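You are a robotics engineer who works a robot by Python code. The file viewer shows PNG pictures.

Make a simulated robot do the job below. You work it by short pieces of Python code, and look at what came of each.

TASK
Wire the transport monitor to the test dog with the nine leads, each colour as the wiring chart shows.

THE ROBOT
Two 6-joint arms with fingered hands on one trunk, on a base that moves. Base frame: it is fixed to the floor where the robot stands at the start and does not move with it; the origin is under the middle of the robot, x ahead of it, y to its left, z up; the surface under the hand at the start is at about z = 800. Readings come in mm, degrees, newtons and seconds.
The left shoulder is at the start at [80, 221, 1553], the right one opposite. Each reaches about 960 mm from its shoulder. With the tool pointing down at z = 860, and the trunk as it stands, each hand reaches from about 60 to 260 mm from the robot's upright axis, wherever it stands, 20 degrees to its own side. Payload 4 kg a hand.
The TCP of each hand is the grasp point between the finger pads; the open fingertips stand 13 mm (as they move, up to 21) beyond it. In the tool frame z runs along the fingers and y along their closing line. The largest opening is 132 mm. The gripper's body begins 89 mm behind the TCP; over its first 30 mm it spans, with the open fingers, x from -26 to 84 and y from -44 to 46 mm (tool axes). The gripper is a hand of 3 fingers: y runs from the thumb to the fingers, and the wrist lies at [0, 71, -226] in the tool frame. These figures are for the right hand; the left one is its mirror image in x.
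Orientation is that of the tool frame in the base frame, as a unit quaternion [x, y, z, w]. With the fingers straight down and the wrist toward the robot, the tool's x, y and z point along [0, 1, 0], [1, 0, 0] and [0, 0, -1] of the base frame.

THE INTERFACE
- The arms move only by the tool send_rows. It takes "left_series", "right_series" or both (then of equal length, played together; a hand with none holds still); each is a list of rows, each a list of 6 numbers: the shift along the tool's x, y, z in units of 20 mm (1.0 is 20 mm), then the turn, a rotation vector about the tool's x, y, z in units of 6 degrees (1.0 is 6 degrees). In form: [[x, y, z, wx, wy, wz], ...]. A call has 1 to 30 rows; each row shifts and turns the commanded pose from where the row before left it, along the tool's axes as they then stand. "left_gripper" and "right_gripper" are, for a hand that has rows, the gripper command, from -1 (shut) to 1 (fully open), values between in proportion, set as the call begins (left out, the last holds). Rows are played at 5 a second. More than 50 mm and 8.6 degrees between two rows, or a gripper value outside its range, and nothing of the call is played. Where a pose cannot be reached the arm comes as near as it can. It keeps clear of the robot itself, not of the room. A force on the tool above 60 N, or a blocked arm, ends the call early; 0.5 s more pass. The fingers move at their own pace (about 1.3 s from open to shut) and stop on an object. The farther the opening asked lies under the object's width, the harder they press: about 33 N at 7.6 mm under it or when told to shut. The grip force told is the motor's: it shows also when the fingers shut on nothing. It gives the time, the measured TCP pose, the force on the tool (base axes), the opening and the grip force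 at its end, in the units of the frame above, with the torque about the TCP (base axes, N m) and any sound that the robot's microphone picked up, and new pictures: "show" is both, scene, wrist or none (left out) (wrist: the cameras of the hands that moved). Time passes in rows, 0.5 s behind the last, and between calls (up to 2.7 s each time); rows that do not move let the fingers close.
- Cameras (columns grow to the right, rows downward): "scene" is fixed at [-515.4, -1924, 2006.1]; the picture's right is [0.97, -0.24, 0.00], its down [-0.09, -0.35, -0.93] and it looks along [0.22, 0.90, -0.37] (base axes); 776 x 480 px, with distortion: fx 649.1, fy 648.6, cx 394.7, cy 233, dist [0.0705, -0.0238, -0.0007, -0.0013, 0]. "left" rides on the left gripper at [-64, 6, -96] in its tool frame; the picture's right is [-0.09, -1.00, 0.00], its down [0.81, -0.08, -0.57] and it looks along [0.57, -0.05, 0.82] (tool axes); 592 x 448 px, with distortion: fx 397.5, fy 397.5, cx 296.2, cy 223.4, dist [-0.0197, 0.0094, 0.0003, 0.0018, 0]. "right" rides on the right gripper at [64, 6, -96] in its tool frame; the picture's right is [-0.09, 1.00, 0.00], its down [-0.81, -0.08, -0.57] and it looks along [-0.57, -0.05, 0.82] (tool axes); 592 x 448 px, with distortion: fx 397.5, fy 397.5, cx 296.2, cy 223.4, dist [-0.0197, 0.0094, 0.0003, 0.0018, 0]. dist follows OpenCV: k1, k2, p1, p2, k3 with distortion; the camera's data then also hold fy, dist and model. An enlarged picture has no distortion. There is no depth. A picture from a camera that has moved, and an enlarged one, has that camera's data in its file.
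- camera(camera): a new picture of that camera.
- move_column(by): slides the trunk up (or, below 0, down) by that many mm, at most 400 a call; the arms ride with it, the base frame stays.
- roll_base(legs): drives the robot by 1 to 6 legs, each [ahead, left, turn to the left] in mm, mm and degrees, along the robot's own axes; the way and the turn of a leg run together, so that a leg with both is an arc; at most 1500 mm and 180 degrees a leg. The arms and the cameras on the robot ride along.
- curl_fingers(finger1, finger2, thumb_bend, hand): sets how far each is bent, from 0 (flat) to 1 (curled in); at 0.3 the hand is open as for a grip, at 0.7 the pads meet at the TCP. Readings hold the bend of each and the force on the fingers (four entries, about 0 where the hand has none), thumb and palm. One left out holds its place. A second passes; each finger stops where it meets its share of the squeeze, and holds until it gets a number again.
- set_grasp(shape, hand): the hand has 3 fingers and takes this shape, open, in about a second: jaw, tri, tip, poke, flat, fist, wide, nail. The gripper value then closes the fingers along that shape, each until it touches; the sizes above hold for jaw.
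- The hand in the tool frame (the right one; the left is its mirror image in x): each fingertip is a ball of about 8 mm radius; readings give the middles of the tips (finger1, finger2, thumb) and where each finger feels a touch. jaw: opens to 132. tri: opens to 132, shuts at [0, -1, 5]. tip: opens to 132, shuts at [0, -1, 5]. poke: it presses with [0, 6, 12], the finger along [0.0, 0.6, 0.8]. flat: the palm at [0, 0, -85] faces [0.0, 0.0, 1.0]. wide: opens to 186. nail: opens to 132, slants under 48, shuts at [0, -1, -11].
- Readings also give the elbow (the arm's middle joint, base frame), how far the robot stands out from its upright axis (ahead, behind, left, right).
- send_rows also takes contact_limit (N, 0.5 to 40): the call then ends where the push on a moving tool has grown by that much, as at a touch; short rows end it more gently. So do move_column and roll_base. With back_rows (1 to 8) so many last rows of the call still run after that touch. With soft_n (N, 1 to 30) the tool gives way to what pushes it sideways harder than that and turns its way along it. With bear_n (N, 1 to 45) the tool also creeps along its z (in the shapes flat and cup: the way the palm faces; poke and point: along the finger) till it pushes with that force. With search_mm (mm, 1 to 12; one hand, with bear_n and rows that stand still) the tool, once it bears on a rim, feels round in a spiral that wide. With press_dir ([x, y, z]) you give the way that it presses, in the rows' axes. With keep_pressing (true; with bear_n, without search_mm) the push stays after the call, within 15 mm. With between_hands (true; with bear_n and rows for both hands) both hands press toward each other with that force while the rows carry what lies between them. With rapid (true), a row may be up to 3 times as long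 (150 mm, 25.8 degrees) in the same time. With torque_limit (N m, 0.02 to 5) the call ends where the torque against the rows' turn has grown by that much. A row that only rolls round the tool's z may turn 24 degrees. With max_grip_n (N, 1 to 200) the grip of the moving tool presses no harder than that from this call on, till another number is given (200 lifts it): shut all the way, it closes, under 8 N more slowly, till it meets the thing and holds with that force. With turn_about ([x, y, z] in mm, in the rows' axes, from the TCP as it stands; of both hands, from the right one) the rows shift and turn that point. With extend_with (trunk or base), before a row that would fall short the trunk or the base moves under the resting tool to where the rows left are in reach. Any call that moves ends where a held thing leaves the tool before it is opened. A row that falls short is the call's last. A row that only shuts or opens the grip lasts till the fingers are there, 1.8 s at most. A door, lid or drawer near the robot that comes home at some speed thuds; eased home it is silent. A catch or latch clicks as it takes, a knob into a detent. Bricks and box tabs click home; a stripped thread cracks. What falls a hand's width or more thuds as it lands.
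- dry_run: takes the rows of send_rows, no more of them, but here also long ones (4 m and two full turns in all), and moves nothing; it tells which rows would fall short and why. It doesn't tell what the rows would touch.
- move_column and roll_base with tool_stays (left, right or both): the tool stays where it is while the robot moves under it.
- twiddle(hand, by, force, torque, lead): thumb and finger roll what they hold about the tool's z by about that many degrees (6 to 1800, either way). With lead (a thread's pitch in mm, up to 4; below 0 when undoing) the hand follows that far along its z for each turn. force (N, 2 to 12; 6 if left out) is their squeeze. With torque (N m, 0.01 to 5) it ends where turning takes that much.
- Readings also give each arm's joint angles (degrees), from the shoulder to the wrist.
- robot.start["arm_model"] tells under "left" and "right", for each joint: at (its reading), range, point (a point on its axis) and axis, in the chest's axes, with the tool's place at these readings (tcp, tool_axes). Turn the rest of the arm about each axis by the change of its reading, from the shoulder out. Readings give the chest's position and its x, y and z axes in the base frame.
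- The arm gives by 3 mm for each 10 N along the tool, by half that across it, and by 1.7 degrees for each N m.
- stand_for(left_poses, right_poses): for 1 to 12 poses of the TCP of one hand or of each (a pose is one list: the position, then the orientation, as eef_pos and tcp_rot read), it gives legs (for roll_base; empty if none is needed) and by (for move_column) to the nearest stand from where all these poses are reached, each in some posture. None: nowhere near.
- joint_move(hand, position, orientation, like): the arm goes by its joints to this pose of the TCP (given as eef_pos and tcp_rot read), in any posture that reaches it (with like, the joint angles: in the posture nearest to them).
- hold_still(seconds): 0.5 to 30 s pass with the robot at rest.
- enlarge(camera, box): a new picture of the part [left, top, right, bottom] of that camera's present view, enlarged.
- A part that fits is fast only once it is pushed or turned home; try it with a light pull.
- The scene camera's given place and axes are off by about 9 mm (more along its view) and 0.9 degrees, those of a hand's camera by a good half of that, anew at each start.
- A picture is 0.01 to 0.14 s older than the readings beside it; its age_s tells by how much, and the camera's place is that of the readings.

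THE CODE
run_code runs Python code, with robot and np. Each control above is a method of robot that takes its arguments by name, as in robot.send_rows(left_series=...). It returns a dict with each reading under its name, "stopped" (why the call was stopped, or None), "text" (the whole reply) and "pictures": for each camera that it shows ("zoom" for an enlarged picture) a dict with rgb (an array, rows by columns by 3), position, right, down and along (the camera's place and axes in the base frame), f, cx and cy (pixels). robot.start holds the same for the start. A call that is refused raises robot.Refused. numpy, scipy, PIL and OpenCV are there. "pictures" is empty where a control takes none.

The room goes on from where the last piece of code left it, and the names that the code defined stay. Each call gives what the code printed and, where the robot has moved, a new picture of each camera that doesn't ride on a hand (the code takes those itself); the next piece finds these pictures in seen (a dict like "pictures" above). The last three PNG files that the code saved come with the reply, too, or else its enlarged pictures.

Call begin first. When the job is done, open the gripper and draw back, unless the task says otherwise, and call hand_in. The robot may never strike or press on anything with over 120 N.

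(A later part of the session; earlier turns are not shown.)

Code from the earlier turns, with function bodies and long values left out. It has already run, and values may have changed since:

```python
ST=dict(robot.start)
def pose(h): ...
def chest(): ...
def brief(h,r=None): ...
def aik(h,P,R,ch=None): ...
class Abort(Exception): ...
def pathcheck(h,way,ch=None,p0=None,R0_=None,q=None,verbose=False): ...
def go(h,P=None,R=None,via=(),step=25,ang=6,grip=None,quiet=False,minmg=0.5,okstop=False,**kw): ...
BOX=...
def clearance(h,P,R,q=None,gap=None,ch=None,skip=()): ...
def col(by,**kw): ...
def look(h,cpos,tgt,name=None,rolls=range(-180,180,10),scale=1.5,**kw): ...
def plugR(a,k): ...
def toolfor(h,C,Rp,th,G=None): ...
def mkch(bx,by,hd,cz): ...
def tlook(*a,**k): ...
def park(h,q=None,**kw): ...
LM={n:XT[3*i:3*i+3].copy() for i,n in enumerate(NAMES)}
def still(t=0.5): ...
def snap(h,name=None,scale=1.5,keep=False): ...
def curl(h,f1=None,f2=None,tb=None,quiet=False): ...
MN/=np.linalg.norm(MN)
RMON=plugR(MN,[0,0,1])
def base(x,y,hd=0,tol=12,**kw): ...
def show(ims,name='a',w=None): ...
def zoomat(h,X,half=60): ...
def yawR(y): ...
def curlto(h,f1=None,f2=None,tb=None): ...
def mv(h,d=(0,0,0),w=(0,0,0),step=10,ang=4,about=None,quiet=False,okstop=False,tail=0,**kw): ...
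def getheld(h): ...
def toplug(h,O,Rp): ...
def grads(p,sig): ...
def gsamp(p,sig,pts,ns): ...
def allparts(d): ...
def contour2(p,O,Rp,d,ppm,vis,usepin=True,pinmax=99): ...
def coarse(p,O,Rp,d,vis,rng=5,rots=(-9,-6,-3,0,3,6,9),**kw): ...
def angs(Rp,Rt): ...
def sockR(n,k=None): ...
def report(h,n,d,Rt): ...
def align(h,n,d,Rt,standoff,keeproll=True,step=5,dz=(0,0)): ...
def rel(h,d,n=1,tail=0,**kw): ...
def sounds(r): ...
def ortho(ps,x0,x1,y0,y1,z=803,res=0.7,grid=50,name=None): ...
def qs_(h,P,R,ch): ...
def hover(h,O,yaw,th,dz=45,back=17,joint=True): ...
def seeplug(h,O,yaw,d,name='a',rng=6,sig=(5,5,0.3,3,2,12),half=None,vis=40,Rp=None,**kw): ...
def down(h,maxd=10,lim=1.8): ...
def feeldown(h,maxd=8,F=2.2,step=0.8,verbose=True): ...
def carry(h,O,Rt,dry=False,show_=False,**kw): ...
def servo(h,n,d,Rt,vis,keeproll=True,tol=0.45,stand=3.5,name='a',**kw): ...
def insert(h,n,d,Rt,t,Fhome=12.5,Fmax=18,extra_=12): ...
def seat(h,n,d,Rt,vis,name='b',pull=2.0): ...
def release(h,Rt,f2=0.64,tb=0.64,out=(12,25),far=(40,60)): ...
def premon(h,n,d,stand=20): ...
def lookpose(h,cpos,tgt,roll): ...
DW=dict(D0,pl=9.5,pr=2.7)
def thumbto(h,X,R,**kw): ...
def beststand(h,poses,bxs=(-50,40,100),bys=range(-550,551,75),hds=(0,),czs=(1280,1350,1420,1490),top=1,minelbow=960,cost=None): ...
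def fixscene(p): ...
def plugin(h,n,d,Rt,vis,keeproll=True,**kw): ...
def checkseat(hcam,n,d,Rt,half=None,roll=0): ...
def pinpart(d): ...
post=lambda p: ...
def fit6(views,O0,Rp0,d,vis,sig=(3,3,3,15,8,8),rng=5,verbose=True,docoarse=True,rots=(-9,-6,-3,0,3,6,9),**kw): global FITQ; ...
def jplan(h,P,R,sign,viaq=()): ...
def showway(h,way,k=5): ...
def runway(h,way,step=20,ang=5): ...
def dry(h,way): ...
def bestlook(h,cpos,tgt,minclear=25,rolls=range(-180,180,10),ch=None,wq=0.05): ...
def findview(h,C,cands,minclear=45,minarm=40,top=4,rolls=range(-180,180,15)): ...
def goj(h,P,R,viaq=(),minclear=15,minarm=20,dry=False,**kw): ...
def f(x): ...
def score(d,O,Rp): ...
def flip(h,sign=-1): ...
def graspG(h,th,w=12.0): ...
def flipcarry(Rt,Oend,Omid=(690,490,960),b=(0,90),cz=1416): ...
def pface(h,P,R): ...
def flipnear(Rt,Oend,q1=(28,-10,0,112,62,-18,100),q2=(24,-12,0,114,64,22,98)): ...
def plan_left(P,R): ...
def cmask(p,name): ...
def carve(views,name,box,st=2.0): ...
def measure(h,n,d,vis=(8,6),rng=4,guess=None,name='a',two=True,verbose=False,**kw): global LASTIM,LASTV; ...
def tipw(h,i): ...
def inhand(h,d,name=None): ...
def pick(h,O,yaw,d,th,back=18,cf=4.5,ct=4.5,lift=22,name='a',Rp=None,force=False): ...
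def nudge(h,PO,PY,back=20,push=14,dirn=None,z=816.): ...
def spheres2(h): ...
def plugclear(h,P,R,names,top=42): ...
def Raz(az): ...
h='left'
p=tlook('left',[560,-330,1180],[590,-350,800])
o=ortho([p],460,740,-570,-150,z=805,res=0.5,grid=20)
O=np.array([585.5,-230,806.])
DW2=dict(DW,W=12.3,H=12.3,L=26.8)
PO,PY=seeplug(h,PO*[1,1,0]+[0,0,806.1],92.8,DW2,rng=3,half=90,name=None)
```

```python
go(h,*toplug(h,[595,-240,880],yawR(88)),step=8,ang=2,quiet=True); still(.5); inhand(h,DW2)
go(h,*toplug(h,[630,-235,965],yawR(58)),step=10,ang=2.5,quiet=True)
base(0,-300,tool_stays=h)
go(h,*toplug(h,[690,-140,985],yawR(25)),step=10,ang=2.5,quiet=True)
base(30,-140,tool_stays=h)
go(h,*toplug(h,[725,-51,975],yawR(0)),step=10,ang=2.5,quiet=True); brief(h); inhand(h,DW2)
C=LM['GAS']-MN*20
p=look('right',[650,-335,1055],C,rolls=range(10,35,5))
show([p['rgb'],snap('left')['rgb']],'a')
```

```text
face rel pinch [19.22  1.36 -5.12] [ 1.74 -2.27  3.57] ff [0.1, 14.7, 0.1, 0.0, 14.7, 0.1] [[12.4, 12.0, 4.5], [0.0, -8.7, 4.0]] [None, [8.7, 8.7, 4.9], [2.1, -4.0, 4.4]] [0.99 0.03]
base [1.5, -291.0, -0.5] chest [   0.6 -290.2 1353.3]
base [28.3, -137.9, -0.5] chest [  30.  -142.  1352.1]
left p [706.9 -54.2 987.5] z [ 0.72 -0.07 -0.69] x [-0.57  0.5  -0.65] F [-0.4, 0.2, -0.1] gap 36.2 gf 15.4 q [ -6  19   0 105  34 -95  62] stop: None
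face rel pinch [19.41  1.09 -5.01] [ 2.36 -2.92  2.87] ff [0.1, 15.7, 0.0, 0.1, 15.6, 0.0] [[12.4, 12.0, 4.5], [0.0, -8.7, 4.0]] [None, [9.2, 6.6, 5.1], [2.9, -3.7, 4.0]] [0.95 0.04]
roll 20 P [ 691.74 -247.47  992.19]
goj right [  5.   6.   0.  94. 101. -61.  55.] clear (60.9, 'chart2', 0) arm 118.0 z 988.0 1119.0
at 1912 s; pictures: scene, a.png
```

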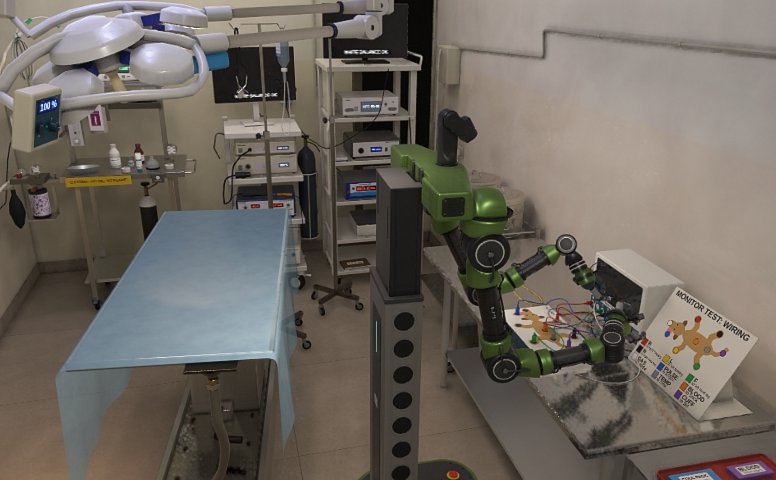

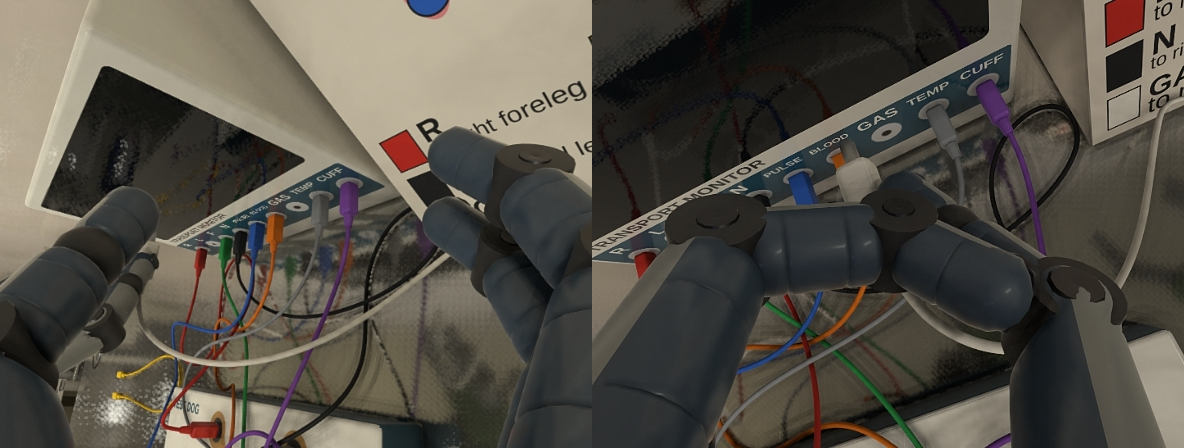

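```python
O=LM['GAS']-MN*(DW2['pl']+18)
go(h,*toplug(h,O,RMON),via=[toplug(h,O-MN*15+[0,0,60],RMON)],step=10,ang=2.5,quiet=True); brief(h)
measure('left','GAS',DW2,vis=(8,6),rng=6,name='b'); t,an=report('left','GAS',DW2,RMON)
if FITQ[0]>0.8: t=servo('left','GAS',DW2,RMON,(8,6),keeproll=True,name='a'); print(ST['left_mean force'],ST['left_finger forces'])
```

```text
left p [749.  -57.4 864.2] z [ 0.72 -0.05 -0.69] x [-0.58  0.49 -0.65] F [0.4, -1.0, -0.2] gap 36.2 gf 15.8 q [ -6  20   0  82  35 -77  51] stop: None
 left loc [0.7 0.2 0.5] right loc [-0.3  0.1 -0.1] fit [0.88 0.04]
tip rel GAS (axial,lat,up) [-18.15  -1.47   0.32] roll,pitch,yaw [-0.28 -1.11 -1.07]
 left loc [0.7 0.3 0.4] right loc [-0.3  0.1 -0.1] fit [0.79 0.04]
tip rel GAS (axial,lat,up) [-3.79 -0.27 -0.6 ] roll,pitch,yaw [0.02 0.6  0.25]
[0.04, 0.51, -0.03] [0.1, 15.6, 0.1, 0.0, 15.6, 0.1]
at 1918 s; pictures: scene, b.png, a.png
```

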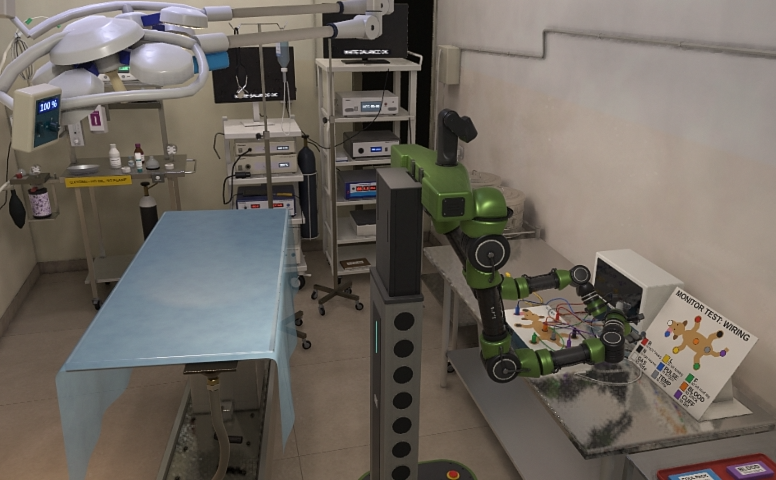

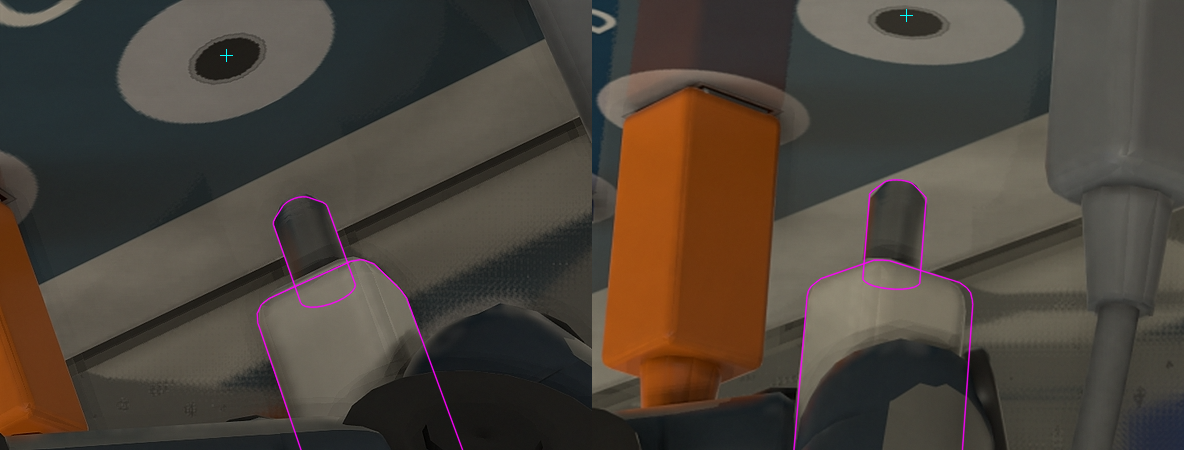

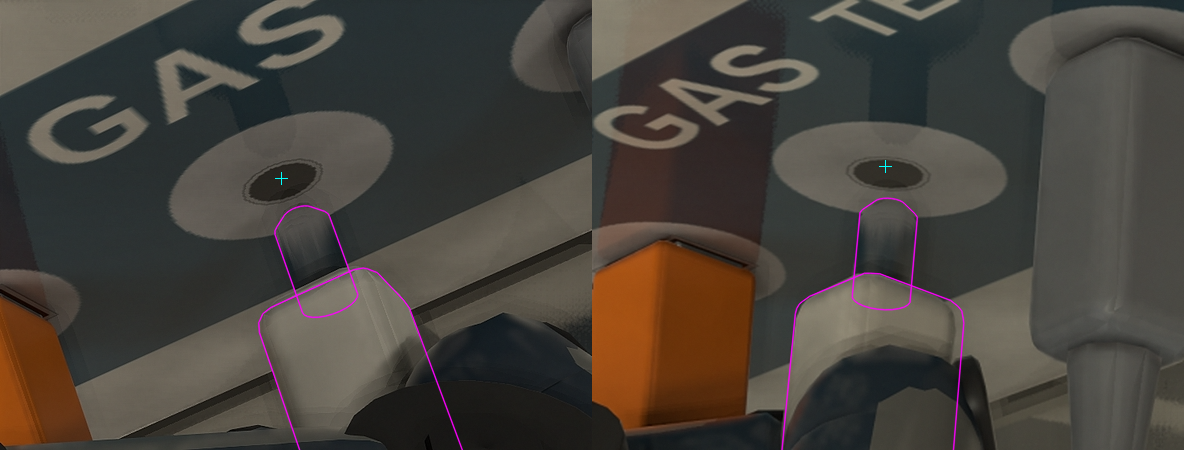

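```python
ok=insert('left','GAS',DW2,RMON,t); print(ST['left_finger forces'])
if ok: g=seat('left','GAS',DW2,RMON,(8,4),name='a'); print(ST['left_finger forces'])
```

```text
0.0:0.2 1.5:1.3 3.0:2.4 4.5:4.5 6.0:5.6 7.5:6.8 9.0:8.1(0,2) 10.5:10.6(-0,3) 12.0:10.8(1,2) 13.5:9.6['heard: snap'] 15.0:12.0 16.5:13.9 snapped True
[0.0, 19.6, 0.1, 0.0, 17.5, 0.1]
pull -5.7 -4.4 -1.5 -0.5 1.2 4.4
 left loc [0. 0. 0.] right loc [-0.3  0.4  0.4] fit [0.82 0.1 ]
face rel socket [-1.69 -1.33 -0.29] [ 2.69 11.39 -1.44]
[0.0, 14.9, 0.0, 0.0, 15.2, 0.0]
at 1934 s; pictures: scene, a.png
```

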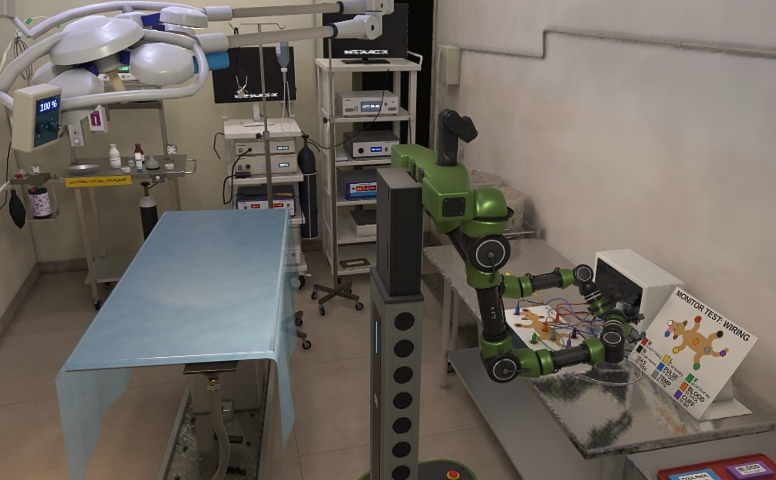

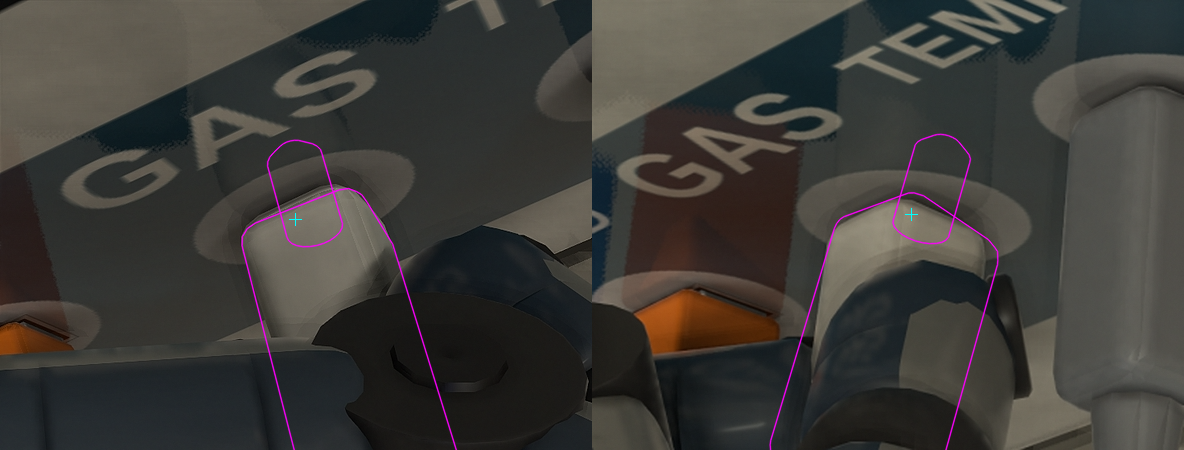

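```python
print(ST['left_fingertips'],ST['left_bend'])
curl(h,None,0.655,0.685,quiet=True); still(); print(ST['left_fingertips'],ST['left_finger forces'],ST['left_mean force'])
if max(ST['left_finger forces'])<2.5:
    a,k=RMON[:,0],RMON[:,2]
    for dv in (-a*6+k*12,-a*6+k*13,-a*40+k*90):
        r=rel(h,dv,4,1); print(sounds(r),ST[h+'_wrist_force'],ST[h+'_finger forces'])
    a,b=checkseat('right','GAS',DW2,RMON); show([a,b],'a')
```

```text
[[-11.8, -21.8, -43.9], [11.8, 10.0, 3.6], [1.1, -10.1, 5.8]] [1.0, 0.69, 0.7]
[[-11.8, -21.8, -43.9], [11.9, 17.4, 5.5], [0.0, -12.6, 4.0]] [0.1, 0.0, 0.0, 0.0, 0.0, 0.1] [-0.5, 0.16, 0.06]
[] [-0.7, -1.2, -0.1] [0.0, 0.0, 0.0, 0.1, 0.0, 0.1]
[] [-0.1, 0.4, -0.3] [0.0, 0.0, 0.0, 0.1, 0.0, 0.0]
[] [-0.1, 0.4, 1.0] [0.1, 0.0, 0.0, 0.0, 0.0, 0.0]
GAS face rel socket [ 0.13 -0.33 -0.51] [-10.76   2.08  -3.4 ]
at 1940 s; pictures: scene, a.png
```

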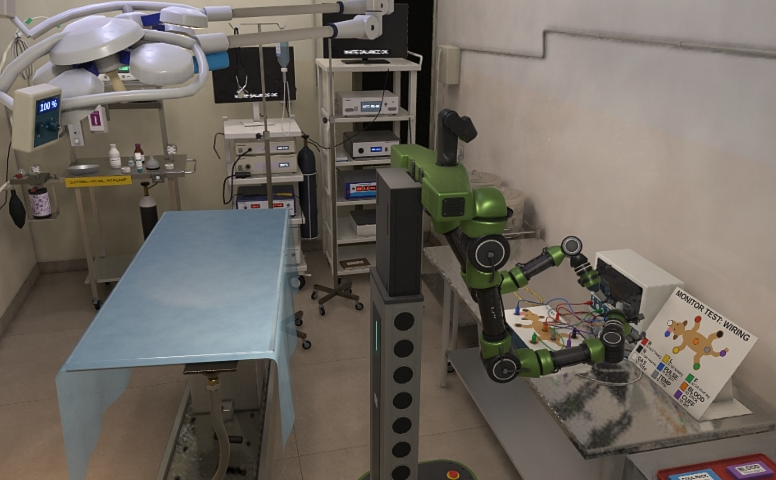

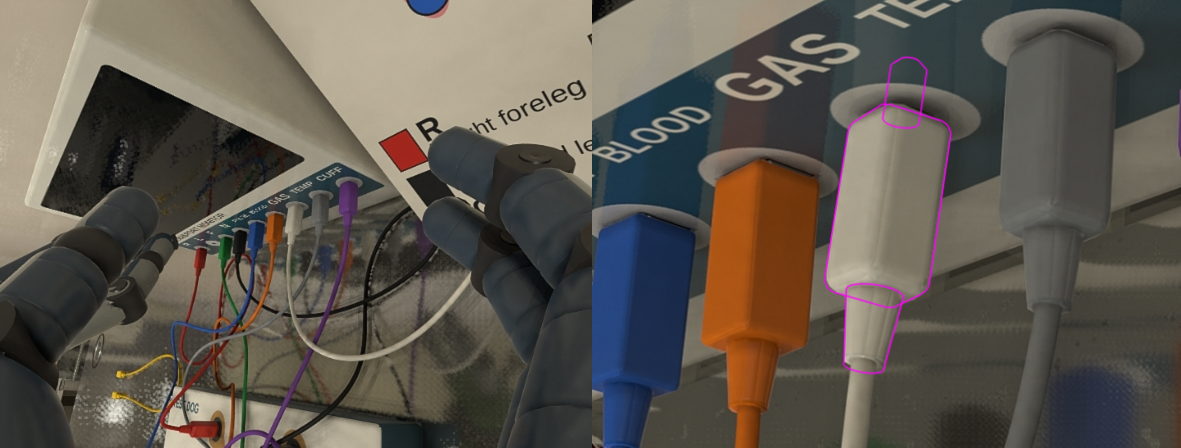

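```python
mv('right',[-30,-20,50]); park('right')
mv('left',[-30,0,60]); curlto('left',0.3,0.3,0.3)
col(1416-chest()[0][2]); base(-20,-480)
p=tlook('left',[560,-280,1200],[600,-290,800])
o=ortho([p],420,800,-520,-60,z=805,res=0.5,grid=20); show([p['rgb']],'a'); show([o],'b')
```

```text
right p [ 662.6 -267.8 1044. ] z [ 0.82  0.5  -0.3 ] x [ 0.56 -0.56  0.61] F [0.1, -0.4, 0.8] gap 84.1 gf 0.1 q [  9   2   0 108  96 -63  66] stop: None
   err [-0.5 -0.5  1.4] 0.2
goj right [ 20. -14.   0. 140.   0. -62.  20.] clear (113.8, 'chart2', 1) arm 137.0 z 1027.0 1129.0
left p [ 692.7  -57.3 1038.7] z [ 0.71 -0.05 -0.7 ] x [-0.6   0.48 -0.64] F [0.6, 0.6, 0.8] gap 35.0 gf 0.2 q [  -7   22    0  111   34 -102   70] stop: None
   err [ 0.1 -0.5 -1. ] 0.0
bend [0.32, 0.3, 0.3] tips [[-11.7, 70.0, 6.0], [11.6, 73.5, 4.5], [0.1, -75.7, 4.3]]
chest [  30.  -141.  1417.4]
base [-22.6, -477.1, -0.9] chest [ -18.6 -477.6 1418. ]
roll 0 P [ 573.49 -282.87 1085.29]
goj left [  9.   9.   0. 123.  46. -98.  84.] clear (165.8, 'chart4', 1) arm 323.0 z 1086.0 1100.0
at 1959 s; pictures: scene, a.png, b.png
```

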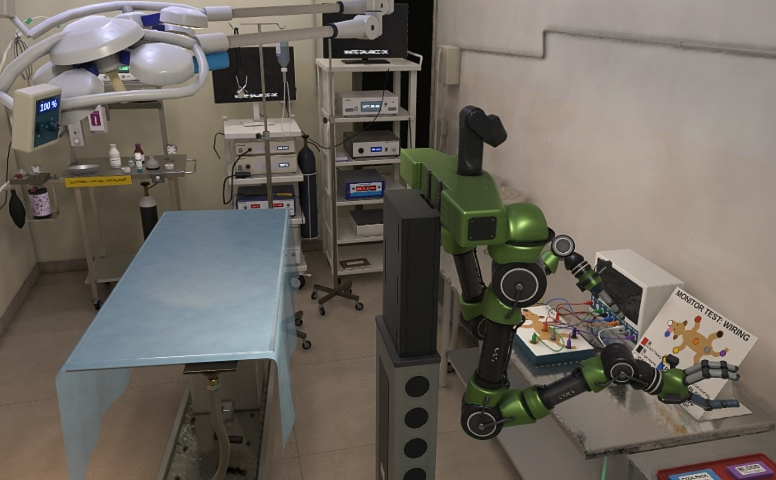

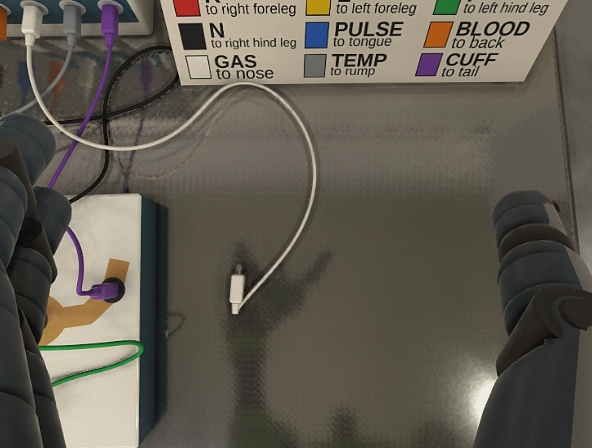

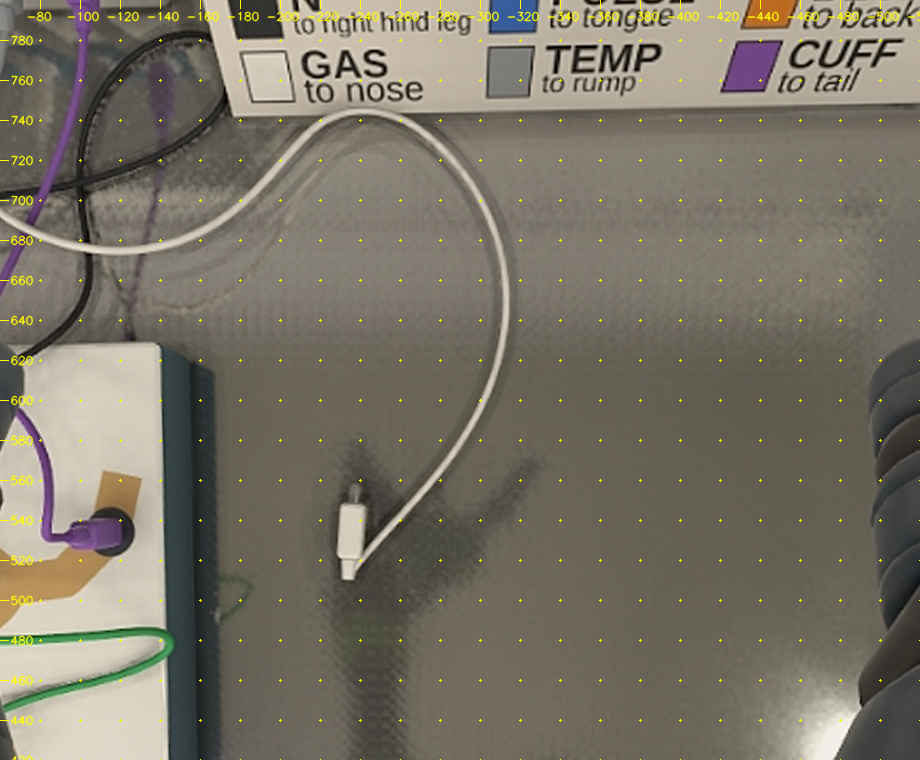

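```python
O=np.array([548,-236,806.])
for b in [(-20,-480),(-20,-400),(-20,-320)]:
    ch=mkch(*b,0,1353)
    print(b,[[ (t[0].round().astype(int).tolist(),round(t[1])) for t in aik('left',*toolfor(h,O-17*yawR(y)[:,0]+[0,0,4],yawR(y),42),ch) if t[0][5]<0][:1] for y in (0,30,60)])
col(1353-chest()[0][2]); curlto(h,0.45,0.58,0.58)
hover(h,O,15,42,dz=55)
PO,PY=seeplug(h,O,-4,DW2,rng=6,half=110,name='a',vis=27); print(FITQ)
```

```text
(-20, -480) [[([14, -7, 0, 106, 39, -85, 33], 30)], [([-1, -10, 0, 108, 20, -62, 73], 39)], [([-14, -2, 0, 101, -12, -59, 122], 46)]]
(-20, -400) [[([0, -9, 0, 108, 35, -76, 44], 39)], [([-15, -8, 0, 107, 10, -58, 89], 40)], [([-25, 2, 0, 97, -20, -62, 134], 38)]]
(-20, -320) [[([-14, -7, 0, 106, 30, -69, 56], 41)], [([-28, -4, 0, 102, 0, -57, 103], 45)], [([-35, 8, 0, 89, -26, -64, 145], 27)]]
chest [ -18.8 -476.3 1354.9]
bend [0.45, 0.56, 0.57] tips [[-11.6, 50.6, 5.8], [12.3, 30.9, 6.6], [-0.3, -31.0, 5.3]]
goj left [  7.  -8.   0. 115.  31. -79.  56.] clear (41.9, 'table', 2) arm 284.0 z 868.0 1001.0
fit6 [ 0.65 -0.69 -0.07  3.18 -1.55 -0.7 ] coarse [(0.7, [0.6, -0.4], 0)] pts [(161, 170)] med 0.04
plug at [ 548.6  -236.73  805.93] yaw -4.7 roll,pitch [ 3.19 -1.53]
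(0.9470588235294117, 0.040348020364352866)
at 1964 s; pictures: scene, a.png
```

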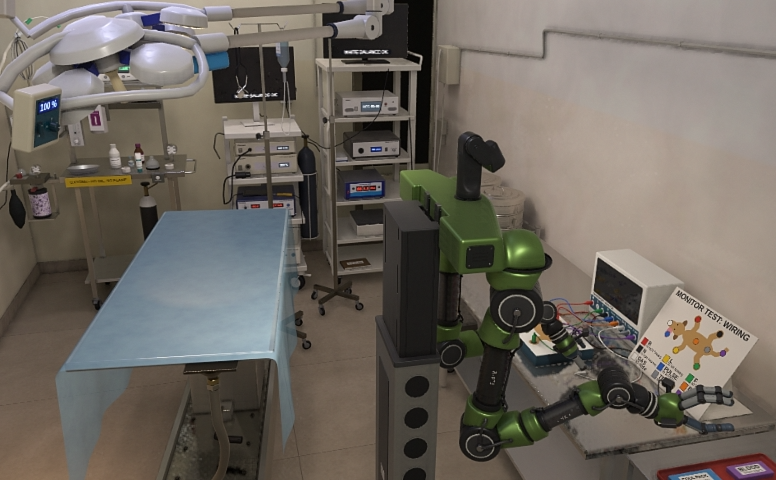

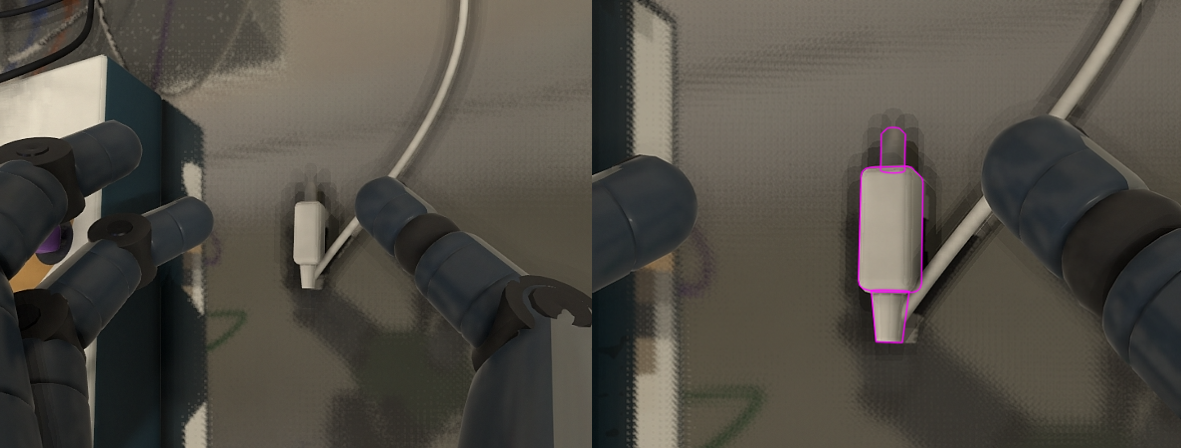

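```python
hover(h,PO+[0,-8,0],45,42,dz=50,joint=False)
curlto(h,1.0,0.55,0.66)
tail_=PO-37*yawR(PY)[:,0]
def arcpt(a,r=33,off=14.5):
    R_=yawR(a); p=tail_+R_[:,0]*r-R_[:,1]*off; p[2]=816; return p
pts=[arcpt(PY,off=19)]+[arcpt(PY+a) for a in (10,22,34,46,56)]
T=tipw(h,2); P,R=pose(h)
for p_ in pts: print(p_.round(1),clearance(h,P+p_-T,R,gap=45,skip=('table',)))
go(h,P+(pts[0]+[0,0,12]-T),step=10,quiet=True); still(); T=tipw(h,2)
r=rel(h,pts[0]-T,3,2); print(tipw(h,2),ST[h+'_finger forces'],ST[h+'_mean force'])
for a,b in zip(pts,pts[1:]):
    if np.linalg.norm(ST[h+'_mean force'])>3: raise Abort('force')
    r=rel(h,b-a,2,2); print(tipw(h,2).round(1),ST[h+'_finger forces'],ST[h+'_mean force'])
rel(h,[2,-2,15],2,0); rel(h,[0,-5,30],3,1); curlto(h,0.5,0.58,0.58)
z=zoomat(h,np.array([528,-220,806.]),130); o=ortho([z],480,580,-280,-170,z=806,res=0.24,grid=10); show([snap(h)['rgb'],o],'b')
```

```text
bend [1.0, 0.55, 0.66] tips [[-12.1, -22.0, -43.9], [12.6, 32.7, 5.0], [-0.1, -16.1, 3.9]]
[ 543.  -255.3  816. ] (48.6, 'dog', 1)
[ 545.9 -245.1  816. ] (38.3, 'dog', 1)
[ 547.5 -237.7  816. ] (31.0, 'dog', 1)
[ 547.6 -230.2  816. ] (23.4, 'dog', 1)
[ 546.1 -222.8  816. ] (16.0, 'dog', 1)
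[ 543.7 -217.   816. ] (10.2, 'dog', 1)
[ 542.42 -254.06  815.23] [0.0, 0.1, 0.1, 0.0, 0.0, 0.0] [0.36, -0.21, 0.22]
[ 546.1 -245.1  814.9] [0.0, 0.0, 0.0, 0.0, 0.0, 0.0] [-0.4, -0.12, -0.08]
[ 548.2 -236.6  814. ] [0.0, 0.0, 0.1, 0.0, 0.0, 0.1] [-0.38, -0.16, -0.09]
[ 547.  -228.3  814.6] [0.0, 0.1, 0.1, 0.1, 0.0, 0.0] [0.17, 0.38, -0.26]
[ 546.8 -221.3  815.5] [0.0, 0.1, 0.0, 0.0, 0.1, 0.1] [0.0, -0.31, 0.12]
[ 544.1 -215.5  815. ] [0.0, 0.0, 0.0, 0.0, 0.0, 0.1] [-0.41, 0.08, -0.29]
bend [0.5, 0.57, 0.57] tips [[-12.2, 39.7, 5.5], [12.2, 29.8, 5.0], [-0.6, -32.0, 3.9]]
at 1980 s; pictures: scene, b.png
```

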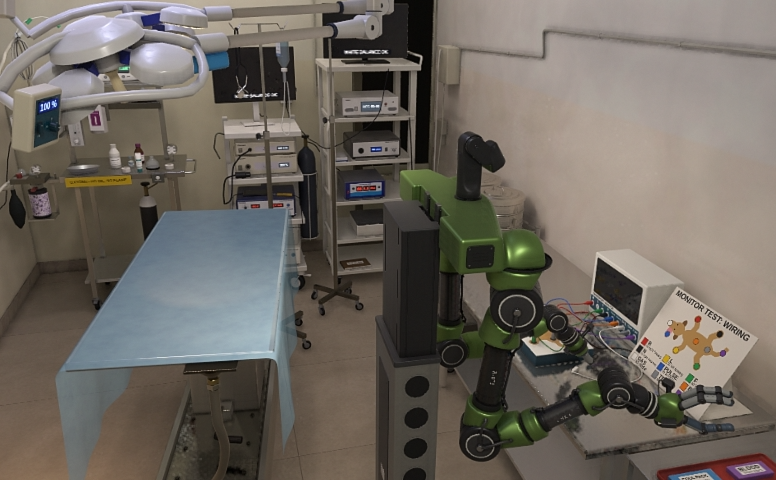

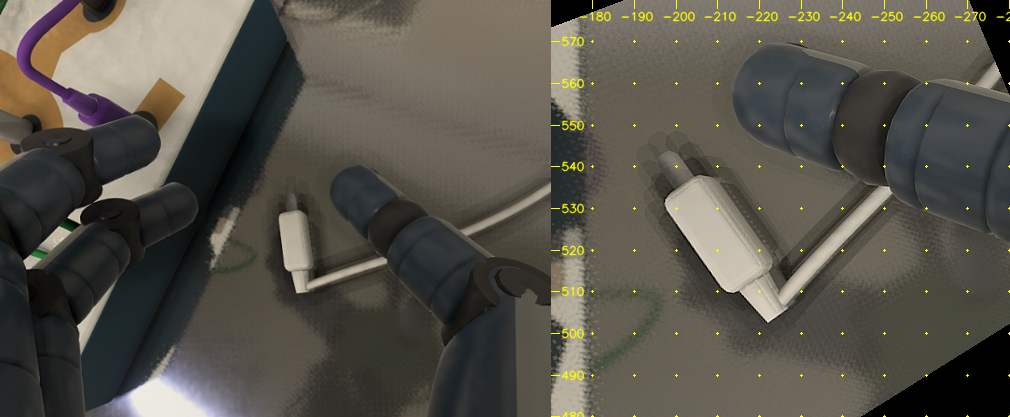

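```python
O=np.array([535,-202.5,806.]); Rp=yawR(33)
P,R=toolfor(h,O-18*Rp[:,0]+[0,0,4.5],Rp,41)
L=spheres2(h); Cn=P+L[:,:3]@R.T; lo,hi=map(np.array,BOX['dog']); dd=np.linalg.norm(np.maximum(0,np.maximum(lo-Cn,Cn-hi)),axis=1)-L[:,3]; print(dd.round(), plugclear(h,P,R,['tail','LH']))
print([(t[0].round(),round(t[1])) for t in aik(h,P,R)])
hover(h,O,33,41,dz=52,joint=False)
PO,PY=seeplug(h,O,33,DW2,rng=6,half=100,name='b',vis=27); print(FITQ)
```

```text
[ 34.  61.  30.  25.  39.  78.  95. 104.  68.  99.  83. 112. 104. 103. 122.  50.  39.  51.  62.  88.] {'tail': (60, [13, 26, -15]), 'LH': (111, [13, 38, -35])}
[(array([  3., -11.,   0., 109.,  20., -60.,  72.]), 38), (array([   3.,  -11.,    0.,  109., -160.,   60., -108.]), 4)]
fit6 [ 1.1  -1.08  0.07  2.54 -1.09  1.88] coarse [(0.78, [0.6, -1.5], -3)] pts [(165, 168)] med 0.04
plug at [ 536.51 -202.8   806.07] yaw 34.9 roll,pitch [ 2.53 -1.13]
(0.9821428571428571, 0.036976197568071)
at 1981 s; pictures: scene, b.png
```

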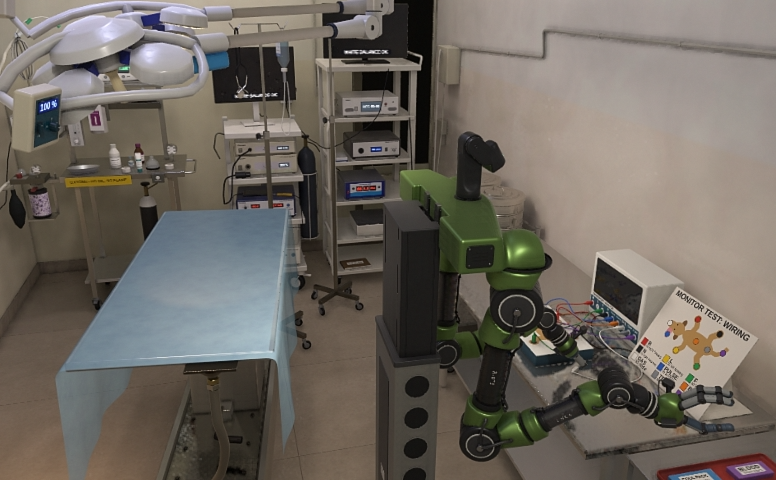

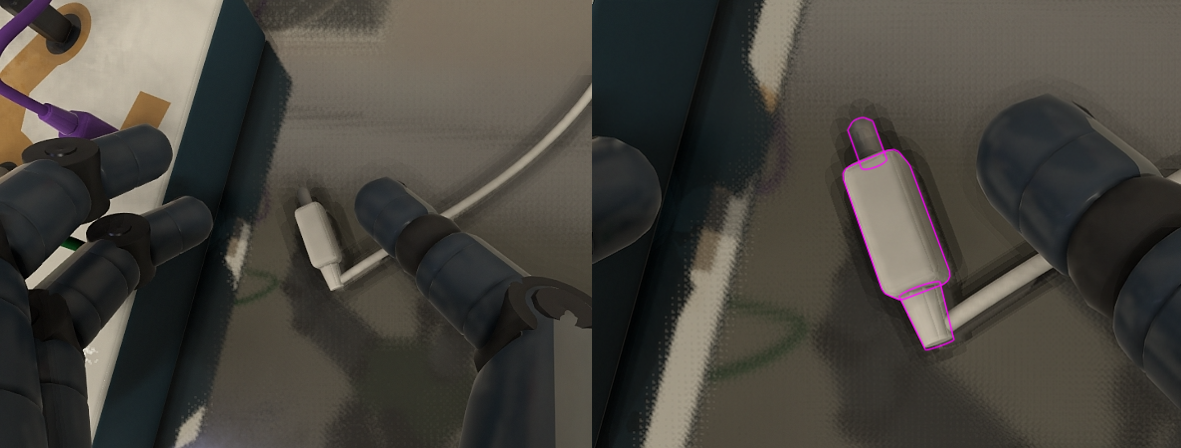

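```python
curlto(h,1.0,0.6,0.6)
pick(h,PO,PY,DW2,41,back=17)
```

```text
bend [1.0, 0.6, 0.6] tips [[-12.1, -21.3, -43.4], [12.3, 25.1, 4.9], [0.4, -26.3, 3.8]]
bend [1.0, 0.64, 0.67] tips [[-12.1, -21.3, -43.4], [11.6, 18.3, 5.6], [0.3, -14.1, 4.6]]
feel 6 Fz 7.34 tips z [813.05 810.08] ff [0.0, 0.1, 0.0, 0.0, 6.3, 0.0] [None, None, [5.3, -16.0, 12.9]]
closed [[12.0, 12.3, 3.7], [-0.4, -8.0, 4.3]] 16.5 [0.2, -0.4, 3.7]
face rel pinch [17.11 -0.12 -4.64] [ 1.08 -1.7  -1.94] ff [0.0, 16.7, 0.0, 0.0, 16.7, 0.1] [[11.8, 11.6, 4.8], [-0.4, -8.0, 4.3]] [None, [9.0, 8.0, 3.8], [2.6, -3.1, 4.5]] [0.89 0.03]
face rel pinch [17.12 -0.11 -4.66] [ 1.04 -1.69 -2.03] ff [0.0, 16.8, 0.0, 0.1, 16.9, 0.1] [[11.8, 11.6, 4.8], [-0.4, -8.0, 4.3]] [None, [9.3, 7.6, 4.1], [3.1, -3.6, 5.0]] [0.92 0.04]
at 2002 s; pictures: scene, a.png
```

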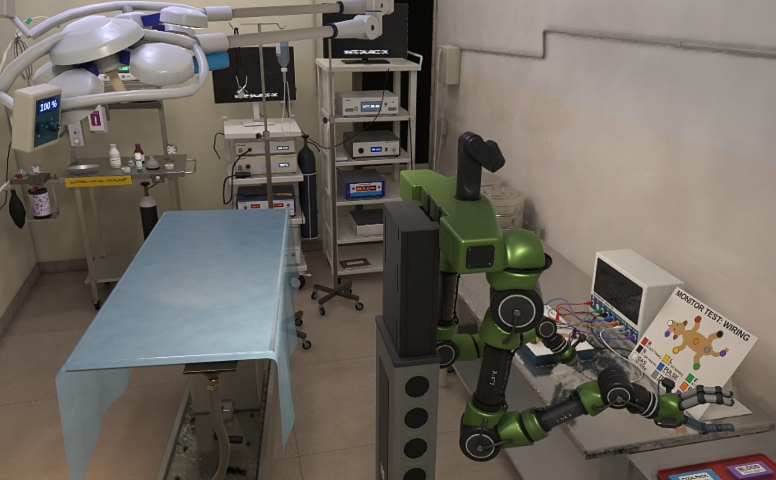

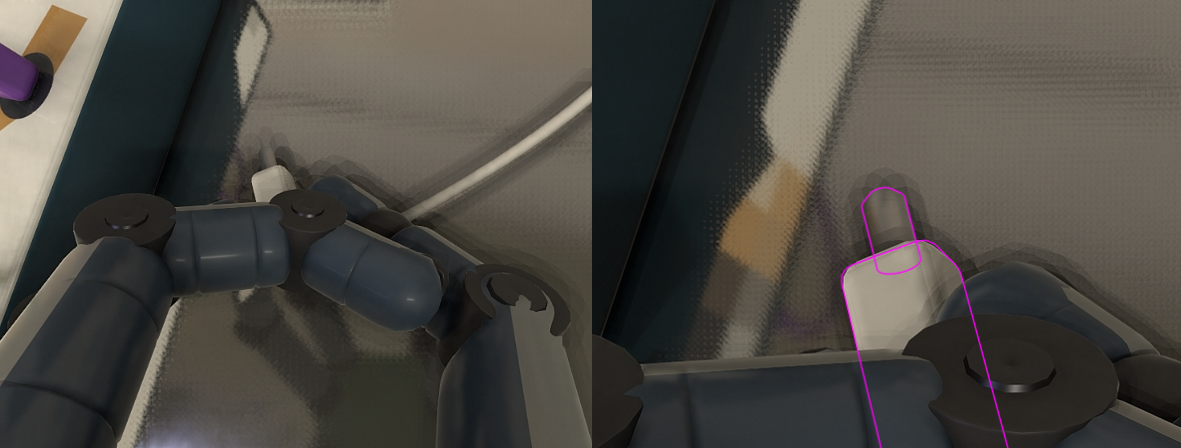

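```python
go(h,*toplug(h,[535,-215,890],yawR(42)),step=8,ang=2,quiet=True); still(.5); inhand(h,DW2)
go(h,*toplug(h,[530,-220,1030],yawR(75)),step=10,ang=2.5,quiet=True)
col(1500-chest()[0][2]); print(ST[h+'_wrist_force'])
i0=robot.enlarge(camera='scene',box=[480,220,700,400])['pictures']['zoom']['rgb']
base(-35,-300); print(ST[h+'_wrist_force'])
base(-35,-130); print(ST[h+'_wrist_force'],getheld(h)[0]); brief(h)
RN=Raz(85)
way=[toplug(h,[505,200,1150],plugR([0,0.7,-0.7],[0,0.7,0.7])),toplug(h,[505,200,1110],RN)]; print(pathcheck(h,way))
i1=robot.enlarge(camera='scene',box=[440,190,660,370])['pictures']['zoom']['rgb']; show([i0,i1],'a')
```

```text
face rel pinch [17.36  0.11 -5.03] [ 0.81 -2.35 -1.75] ff [0.0, 16.9, 0.1, 0.0, 16.9, 0.1] [[11.8, 11.6, 4.8], [-0.4, -8.0, 4.3]] [None, [8.5, 7.8, 3.6], [2.4, -3.2, 5.0]] [0.92 0.04]
chest [ -20.6 -475.5 1497.3]
[-0.5, 0.1, -0.9]
base [-33.9, -303.0, -0.1] chest [ -31.4 -303.2 1497.7]
[-0.1, 0.5, 0.4]
base [-35.2, -126.2, 0.1] chest [ -32.7 -130.  1498.1]
[0.3, 0.2, -0.6] [ 511.96  135.37 1175.12]
left p [ 512.3  117.8 1186.6] z [ 0.17  0.71 -0.68] x [-0.59 -0.48 -0.65] F [0.3, 0.2, -0.6] gap 36.6 gf 16.9 q [-15  13   0 123 -22 -99 128] stop: None
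(np.float64(8.623748691673285), np.float64(4.227537565718087), array([ 36.47,  19.86,   0.  ,  95.06,  68.26, -93.97, 156.23]))
at 2014 s; pictures: scene, a.png
```

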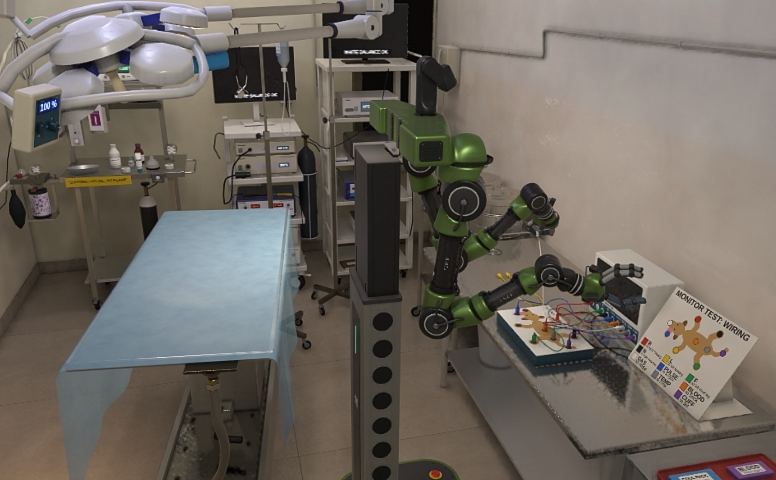

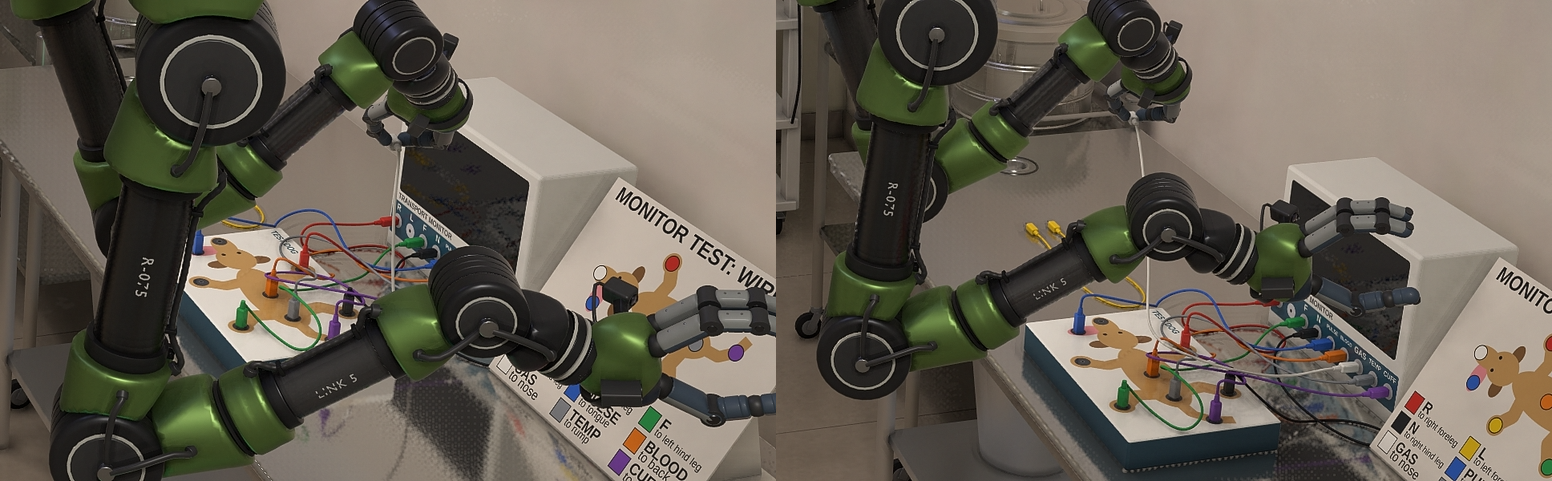

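```python
way=[toplug(h,[510,230,1130],plugR([0,0.7,-0.7],[0,0.7,0.7])),toplug(h,[515,270,1060],RN)]; print(pathcheck(h,way))
go(h,*way[1],via=way[:1],step=10,ang=3,quiet=True); print(ST[h+'_wrist_force'])
col(1416-chest()[0][2]); brief(h); print(getheld(h)[0])
way=[toplug(h,[510,250,925],RN),toplug(h,LM['nose']+[0,12,50],RN)]; print(pathcheck(h,way))
go(h,*way[1],via=way[:1],step=10,ang=3,quiet=True); brief(h); inhand(h,DW2)
C=LM['nose']+[0,0,12]
o=findview('right',C,[C+[dx,dy,dz] for dx in (-150,-80,0,80,150) for dy in (-220,-270) for dz in (190,230)],top=14,minclear=60)
snap(h,'a');
```

```text
(np.float64(11.177529622443785), np.float64(4.474535359988074), array([ 41.77,  26.13,   0.  ,  76.78,  69.05, -94.27, 143.19]))
[-0.3, -0.7, -0.2]
chest [ -33.4 -125.2 1416.3]
left p [517.7 286.7 993. ] z [ 0.05 -0.68 -0.73] x [-0.4  -0.68  0.61] F [-0.5, -0.6, 0.0] gap 36.6 gf 17.2 q [ 42  25   0  79  69 -95 144] stop: None
[514.02 274.87 976.06]
(np.float64(21.598286345691932), np.float64(2.5709030874379266), array([ 33.24,  14.23,   0.  ,  81.05,  67.58, -83.6 , 139.09]))
left p [511.  182.9 914.5] z [ 0.05 -0.68 -0.73] x [-0.39 -0.69  0.61] F [-0.1, -0.2, 0.4] gap 36.6 gf 17.2 q [ 33  13   0  83  68 -84 140] stop: None
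face rel pinch [17.48  0.38 -4.94] [ 2.37 -3.15 -0.88] ff [0.1, 17.0, 0.1, 0.1, 16.9, 0.0] [[11.8, 11.6, 4.8], [-0.4, -8.0, 4.3]] [None, [9.4, 8.4, 3.6], [2.6, -3.1, 5.5]] [0.93 0.03]
(6.1, [357, -59, 1088], -30, 40, (142.5, 'dog', 6), 166, [-28, -12, 0, 107, 85, -60, 14])
(5.6, [357, -109, 1088], -30, 41, (144.3, 'dog', 7), 194, [-20, -14, 0, 106, 93, -71, 10])
(5.2, [427, -109, 1088], -15, 43, (125.0, 'dog', 1), 201, [-21, -9, 0, 104, 98, -59, 33])
(5.1, [427, -59, 1088], -30, 48, (127.1, 'dog', 1), 159, [-24, -3, 0, 99, 89, -65, 28])
(4.6, [427, -109, 1048], -15, 51, (93.1, 'dog', 6), 181, [-21, -7, 0, 93, 108, -64, 18])
(4.3, [357, -59, 1048], -30, 51, (109.3, 'dog', 8), 163, [-28, -9, 0, 96, 94, -62, -2])
(4.2, [357, -109, 1048], -15, 49, (102.9, 'dog', 7), 195, [-24, -14, 0, 98, 108, -62, 0])
(4.1, [427, -59, 1048], -15, 54, (87.5, 'dog', 1), 138, [-28, -5, 0, 93, 103, -53, 20])
(3.6, [507, -109, 1088], -15, 48, (115.8, 'dog', 1), 190, [-18, 0, 0, 99, 93, -59, 59])
(3.2, [507, -59, 1088], -30, 47, (113.6, 'dog', 1), 152, [-20, 6, 0, 91, 90, -68, 48])
(3.2, [507, -109, 1048], -15, 55, (82.1, 'dog', 1), 172, [-18, 1, 0, 90, 104, -60, 47])
(2.8, [507, -59, 1048], -30, 47, (79.2, 'dog', 1), 132, [-21, 7, 0, 82, 99, -68, 36])
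(1.9, [587, -109, 1088], -15, 53, (116.5, 'dog', 1), 188, [-15, 12, 0, 90, 85, -62, 85])
(1.6, [587, -59, 1088], -15, 54, (111.4, 'dog', 1), 143, [-20, 15, 0, 88, 77, -61, 88])
at 2028 s; pictures: scene, a.png
```

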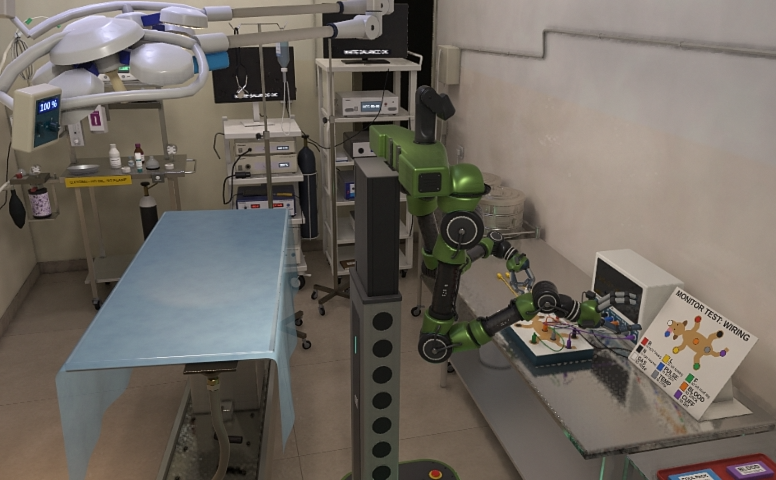

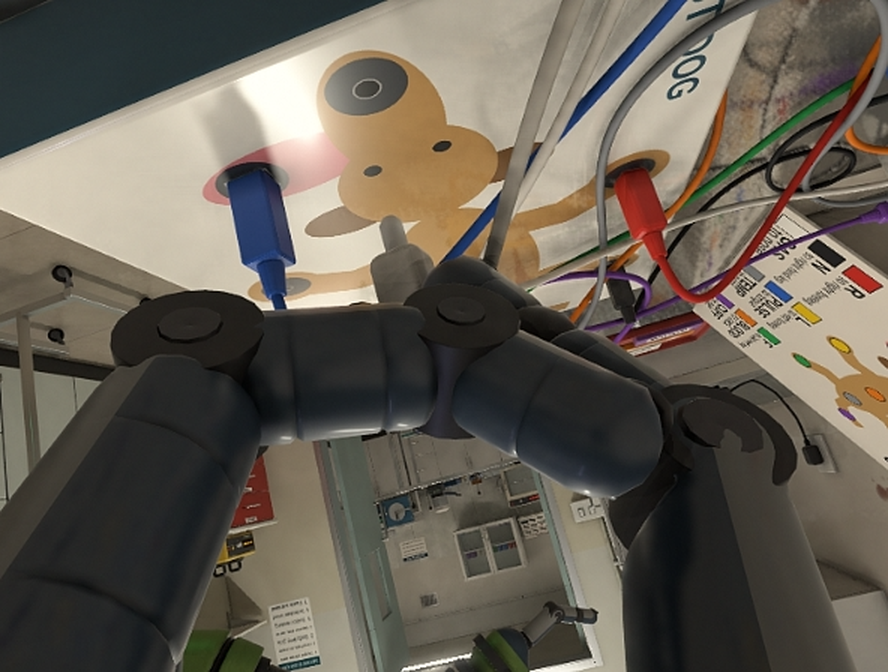

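```python
pr=look('right',[420,-95,1075],C,rolls=range(-35,0,5))
show([pr['rgb'],snap('left')['rgb']],'b')
measure('left','nose',DW2,vis=(8,12),rng=6); report('left','nose',DW2,RN)
```

```text
roll -20 P [ 451.08   -9.18 1004.18]
goj right [-22.  -8.   0.  99.  99. -62.  24.] clear (117.9, 'dog', 1) arm 190.0 z 1005.0 1177.0
 left loc [-0.6 -0.2  0.4] right loc [0.2 0.8 0.1] fit [0.89 0.06]
tip rel nose (axial,lat,up) [-42.53  -0.03  10.28] roll,pitch,yaw [1.61 0.1  1.36]
at 2035 s; pictures: scene, b.png, a.png
```

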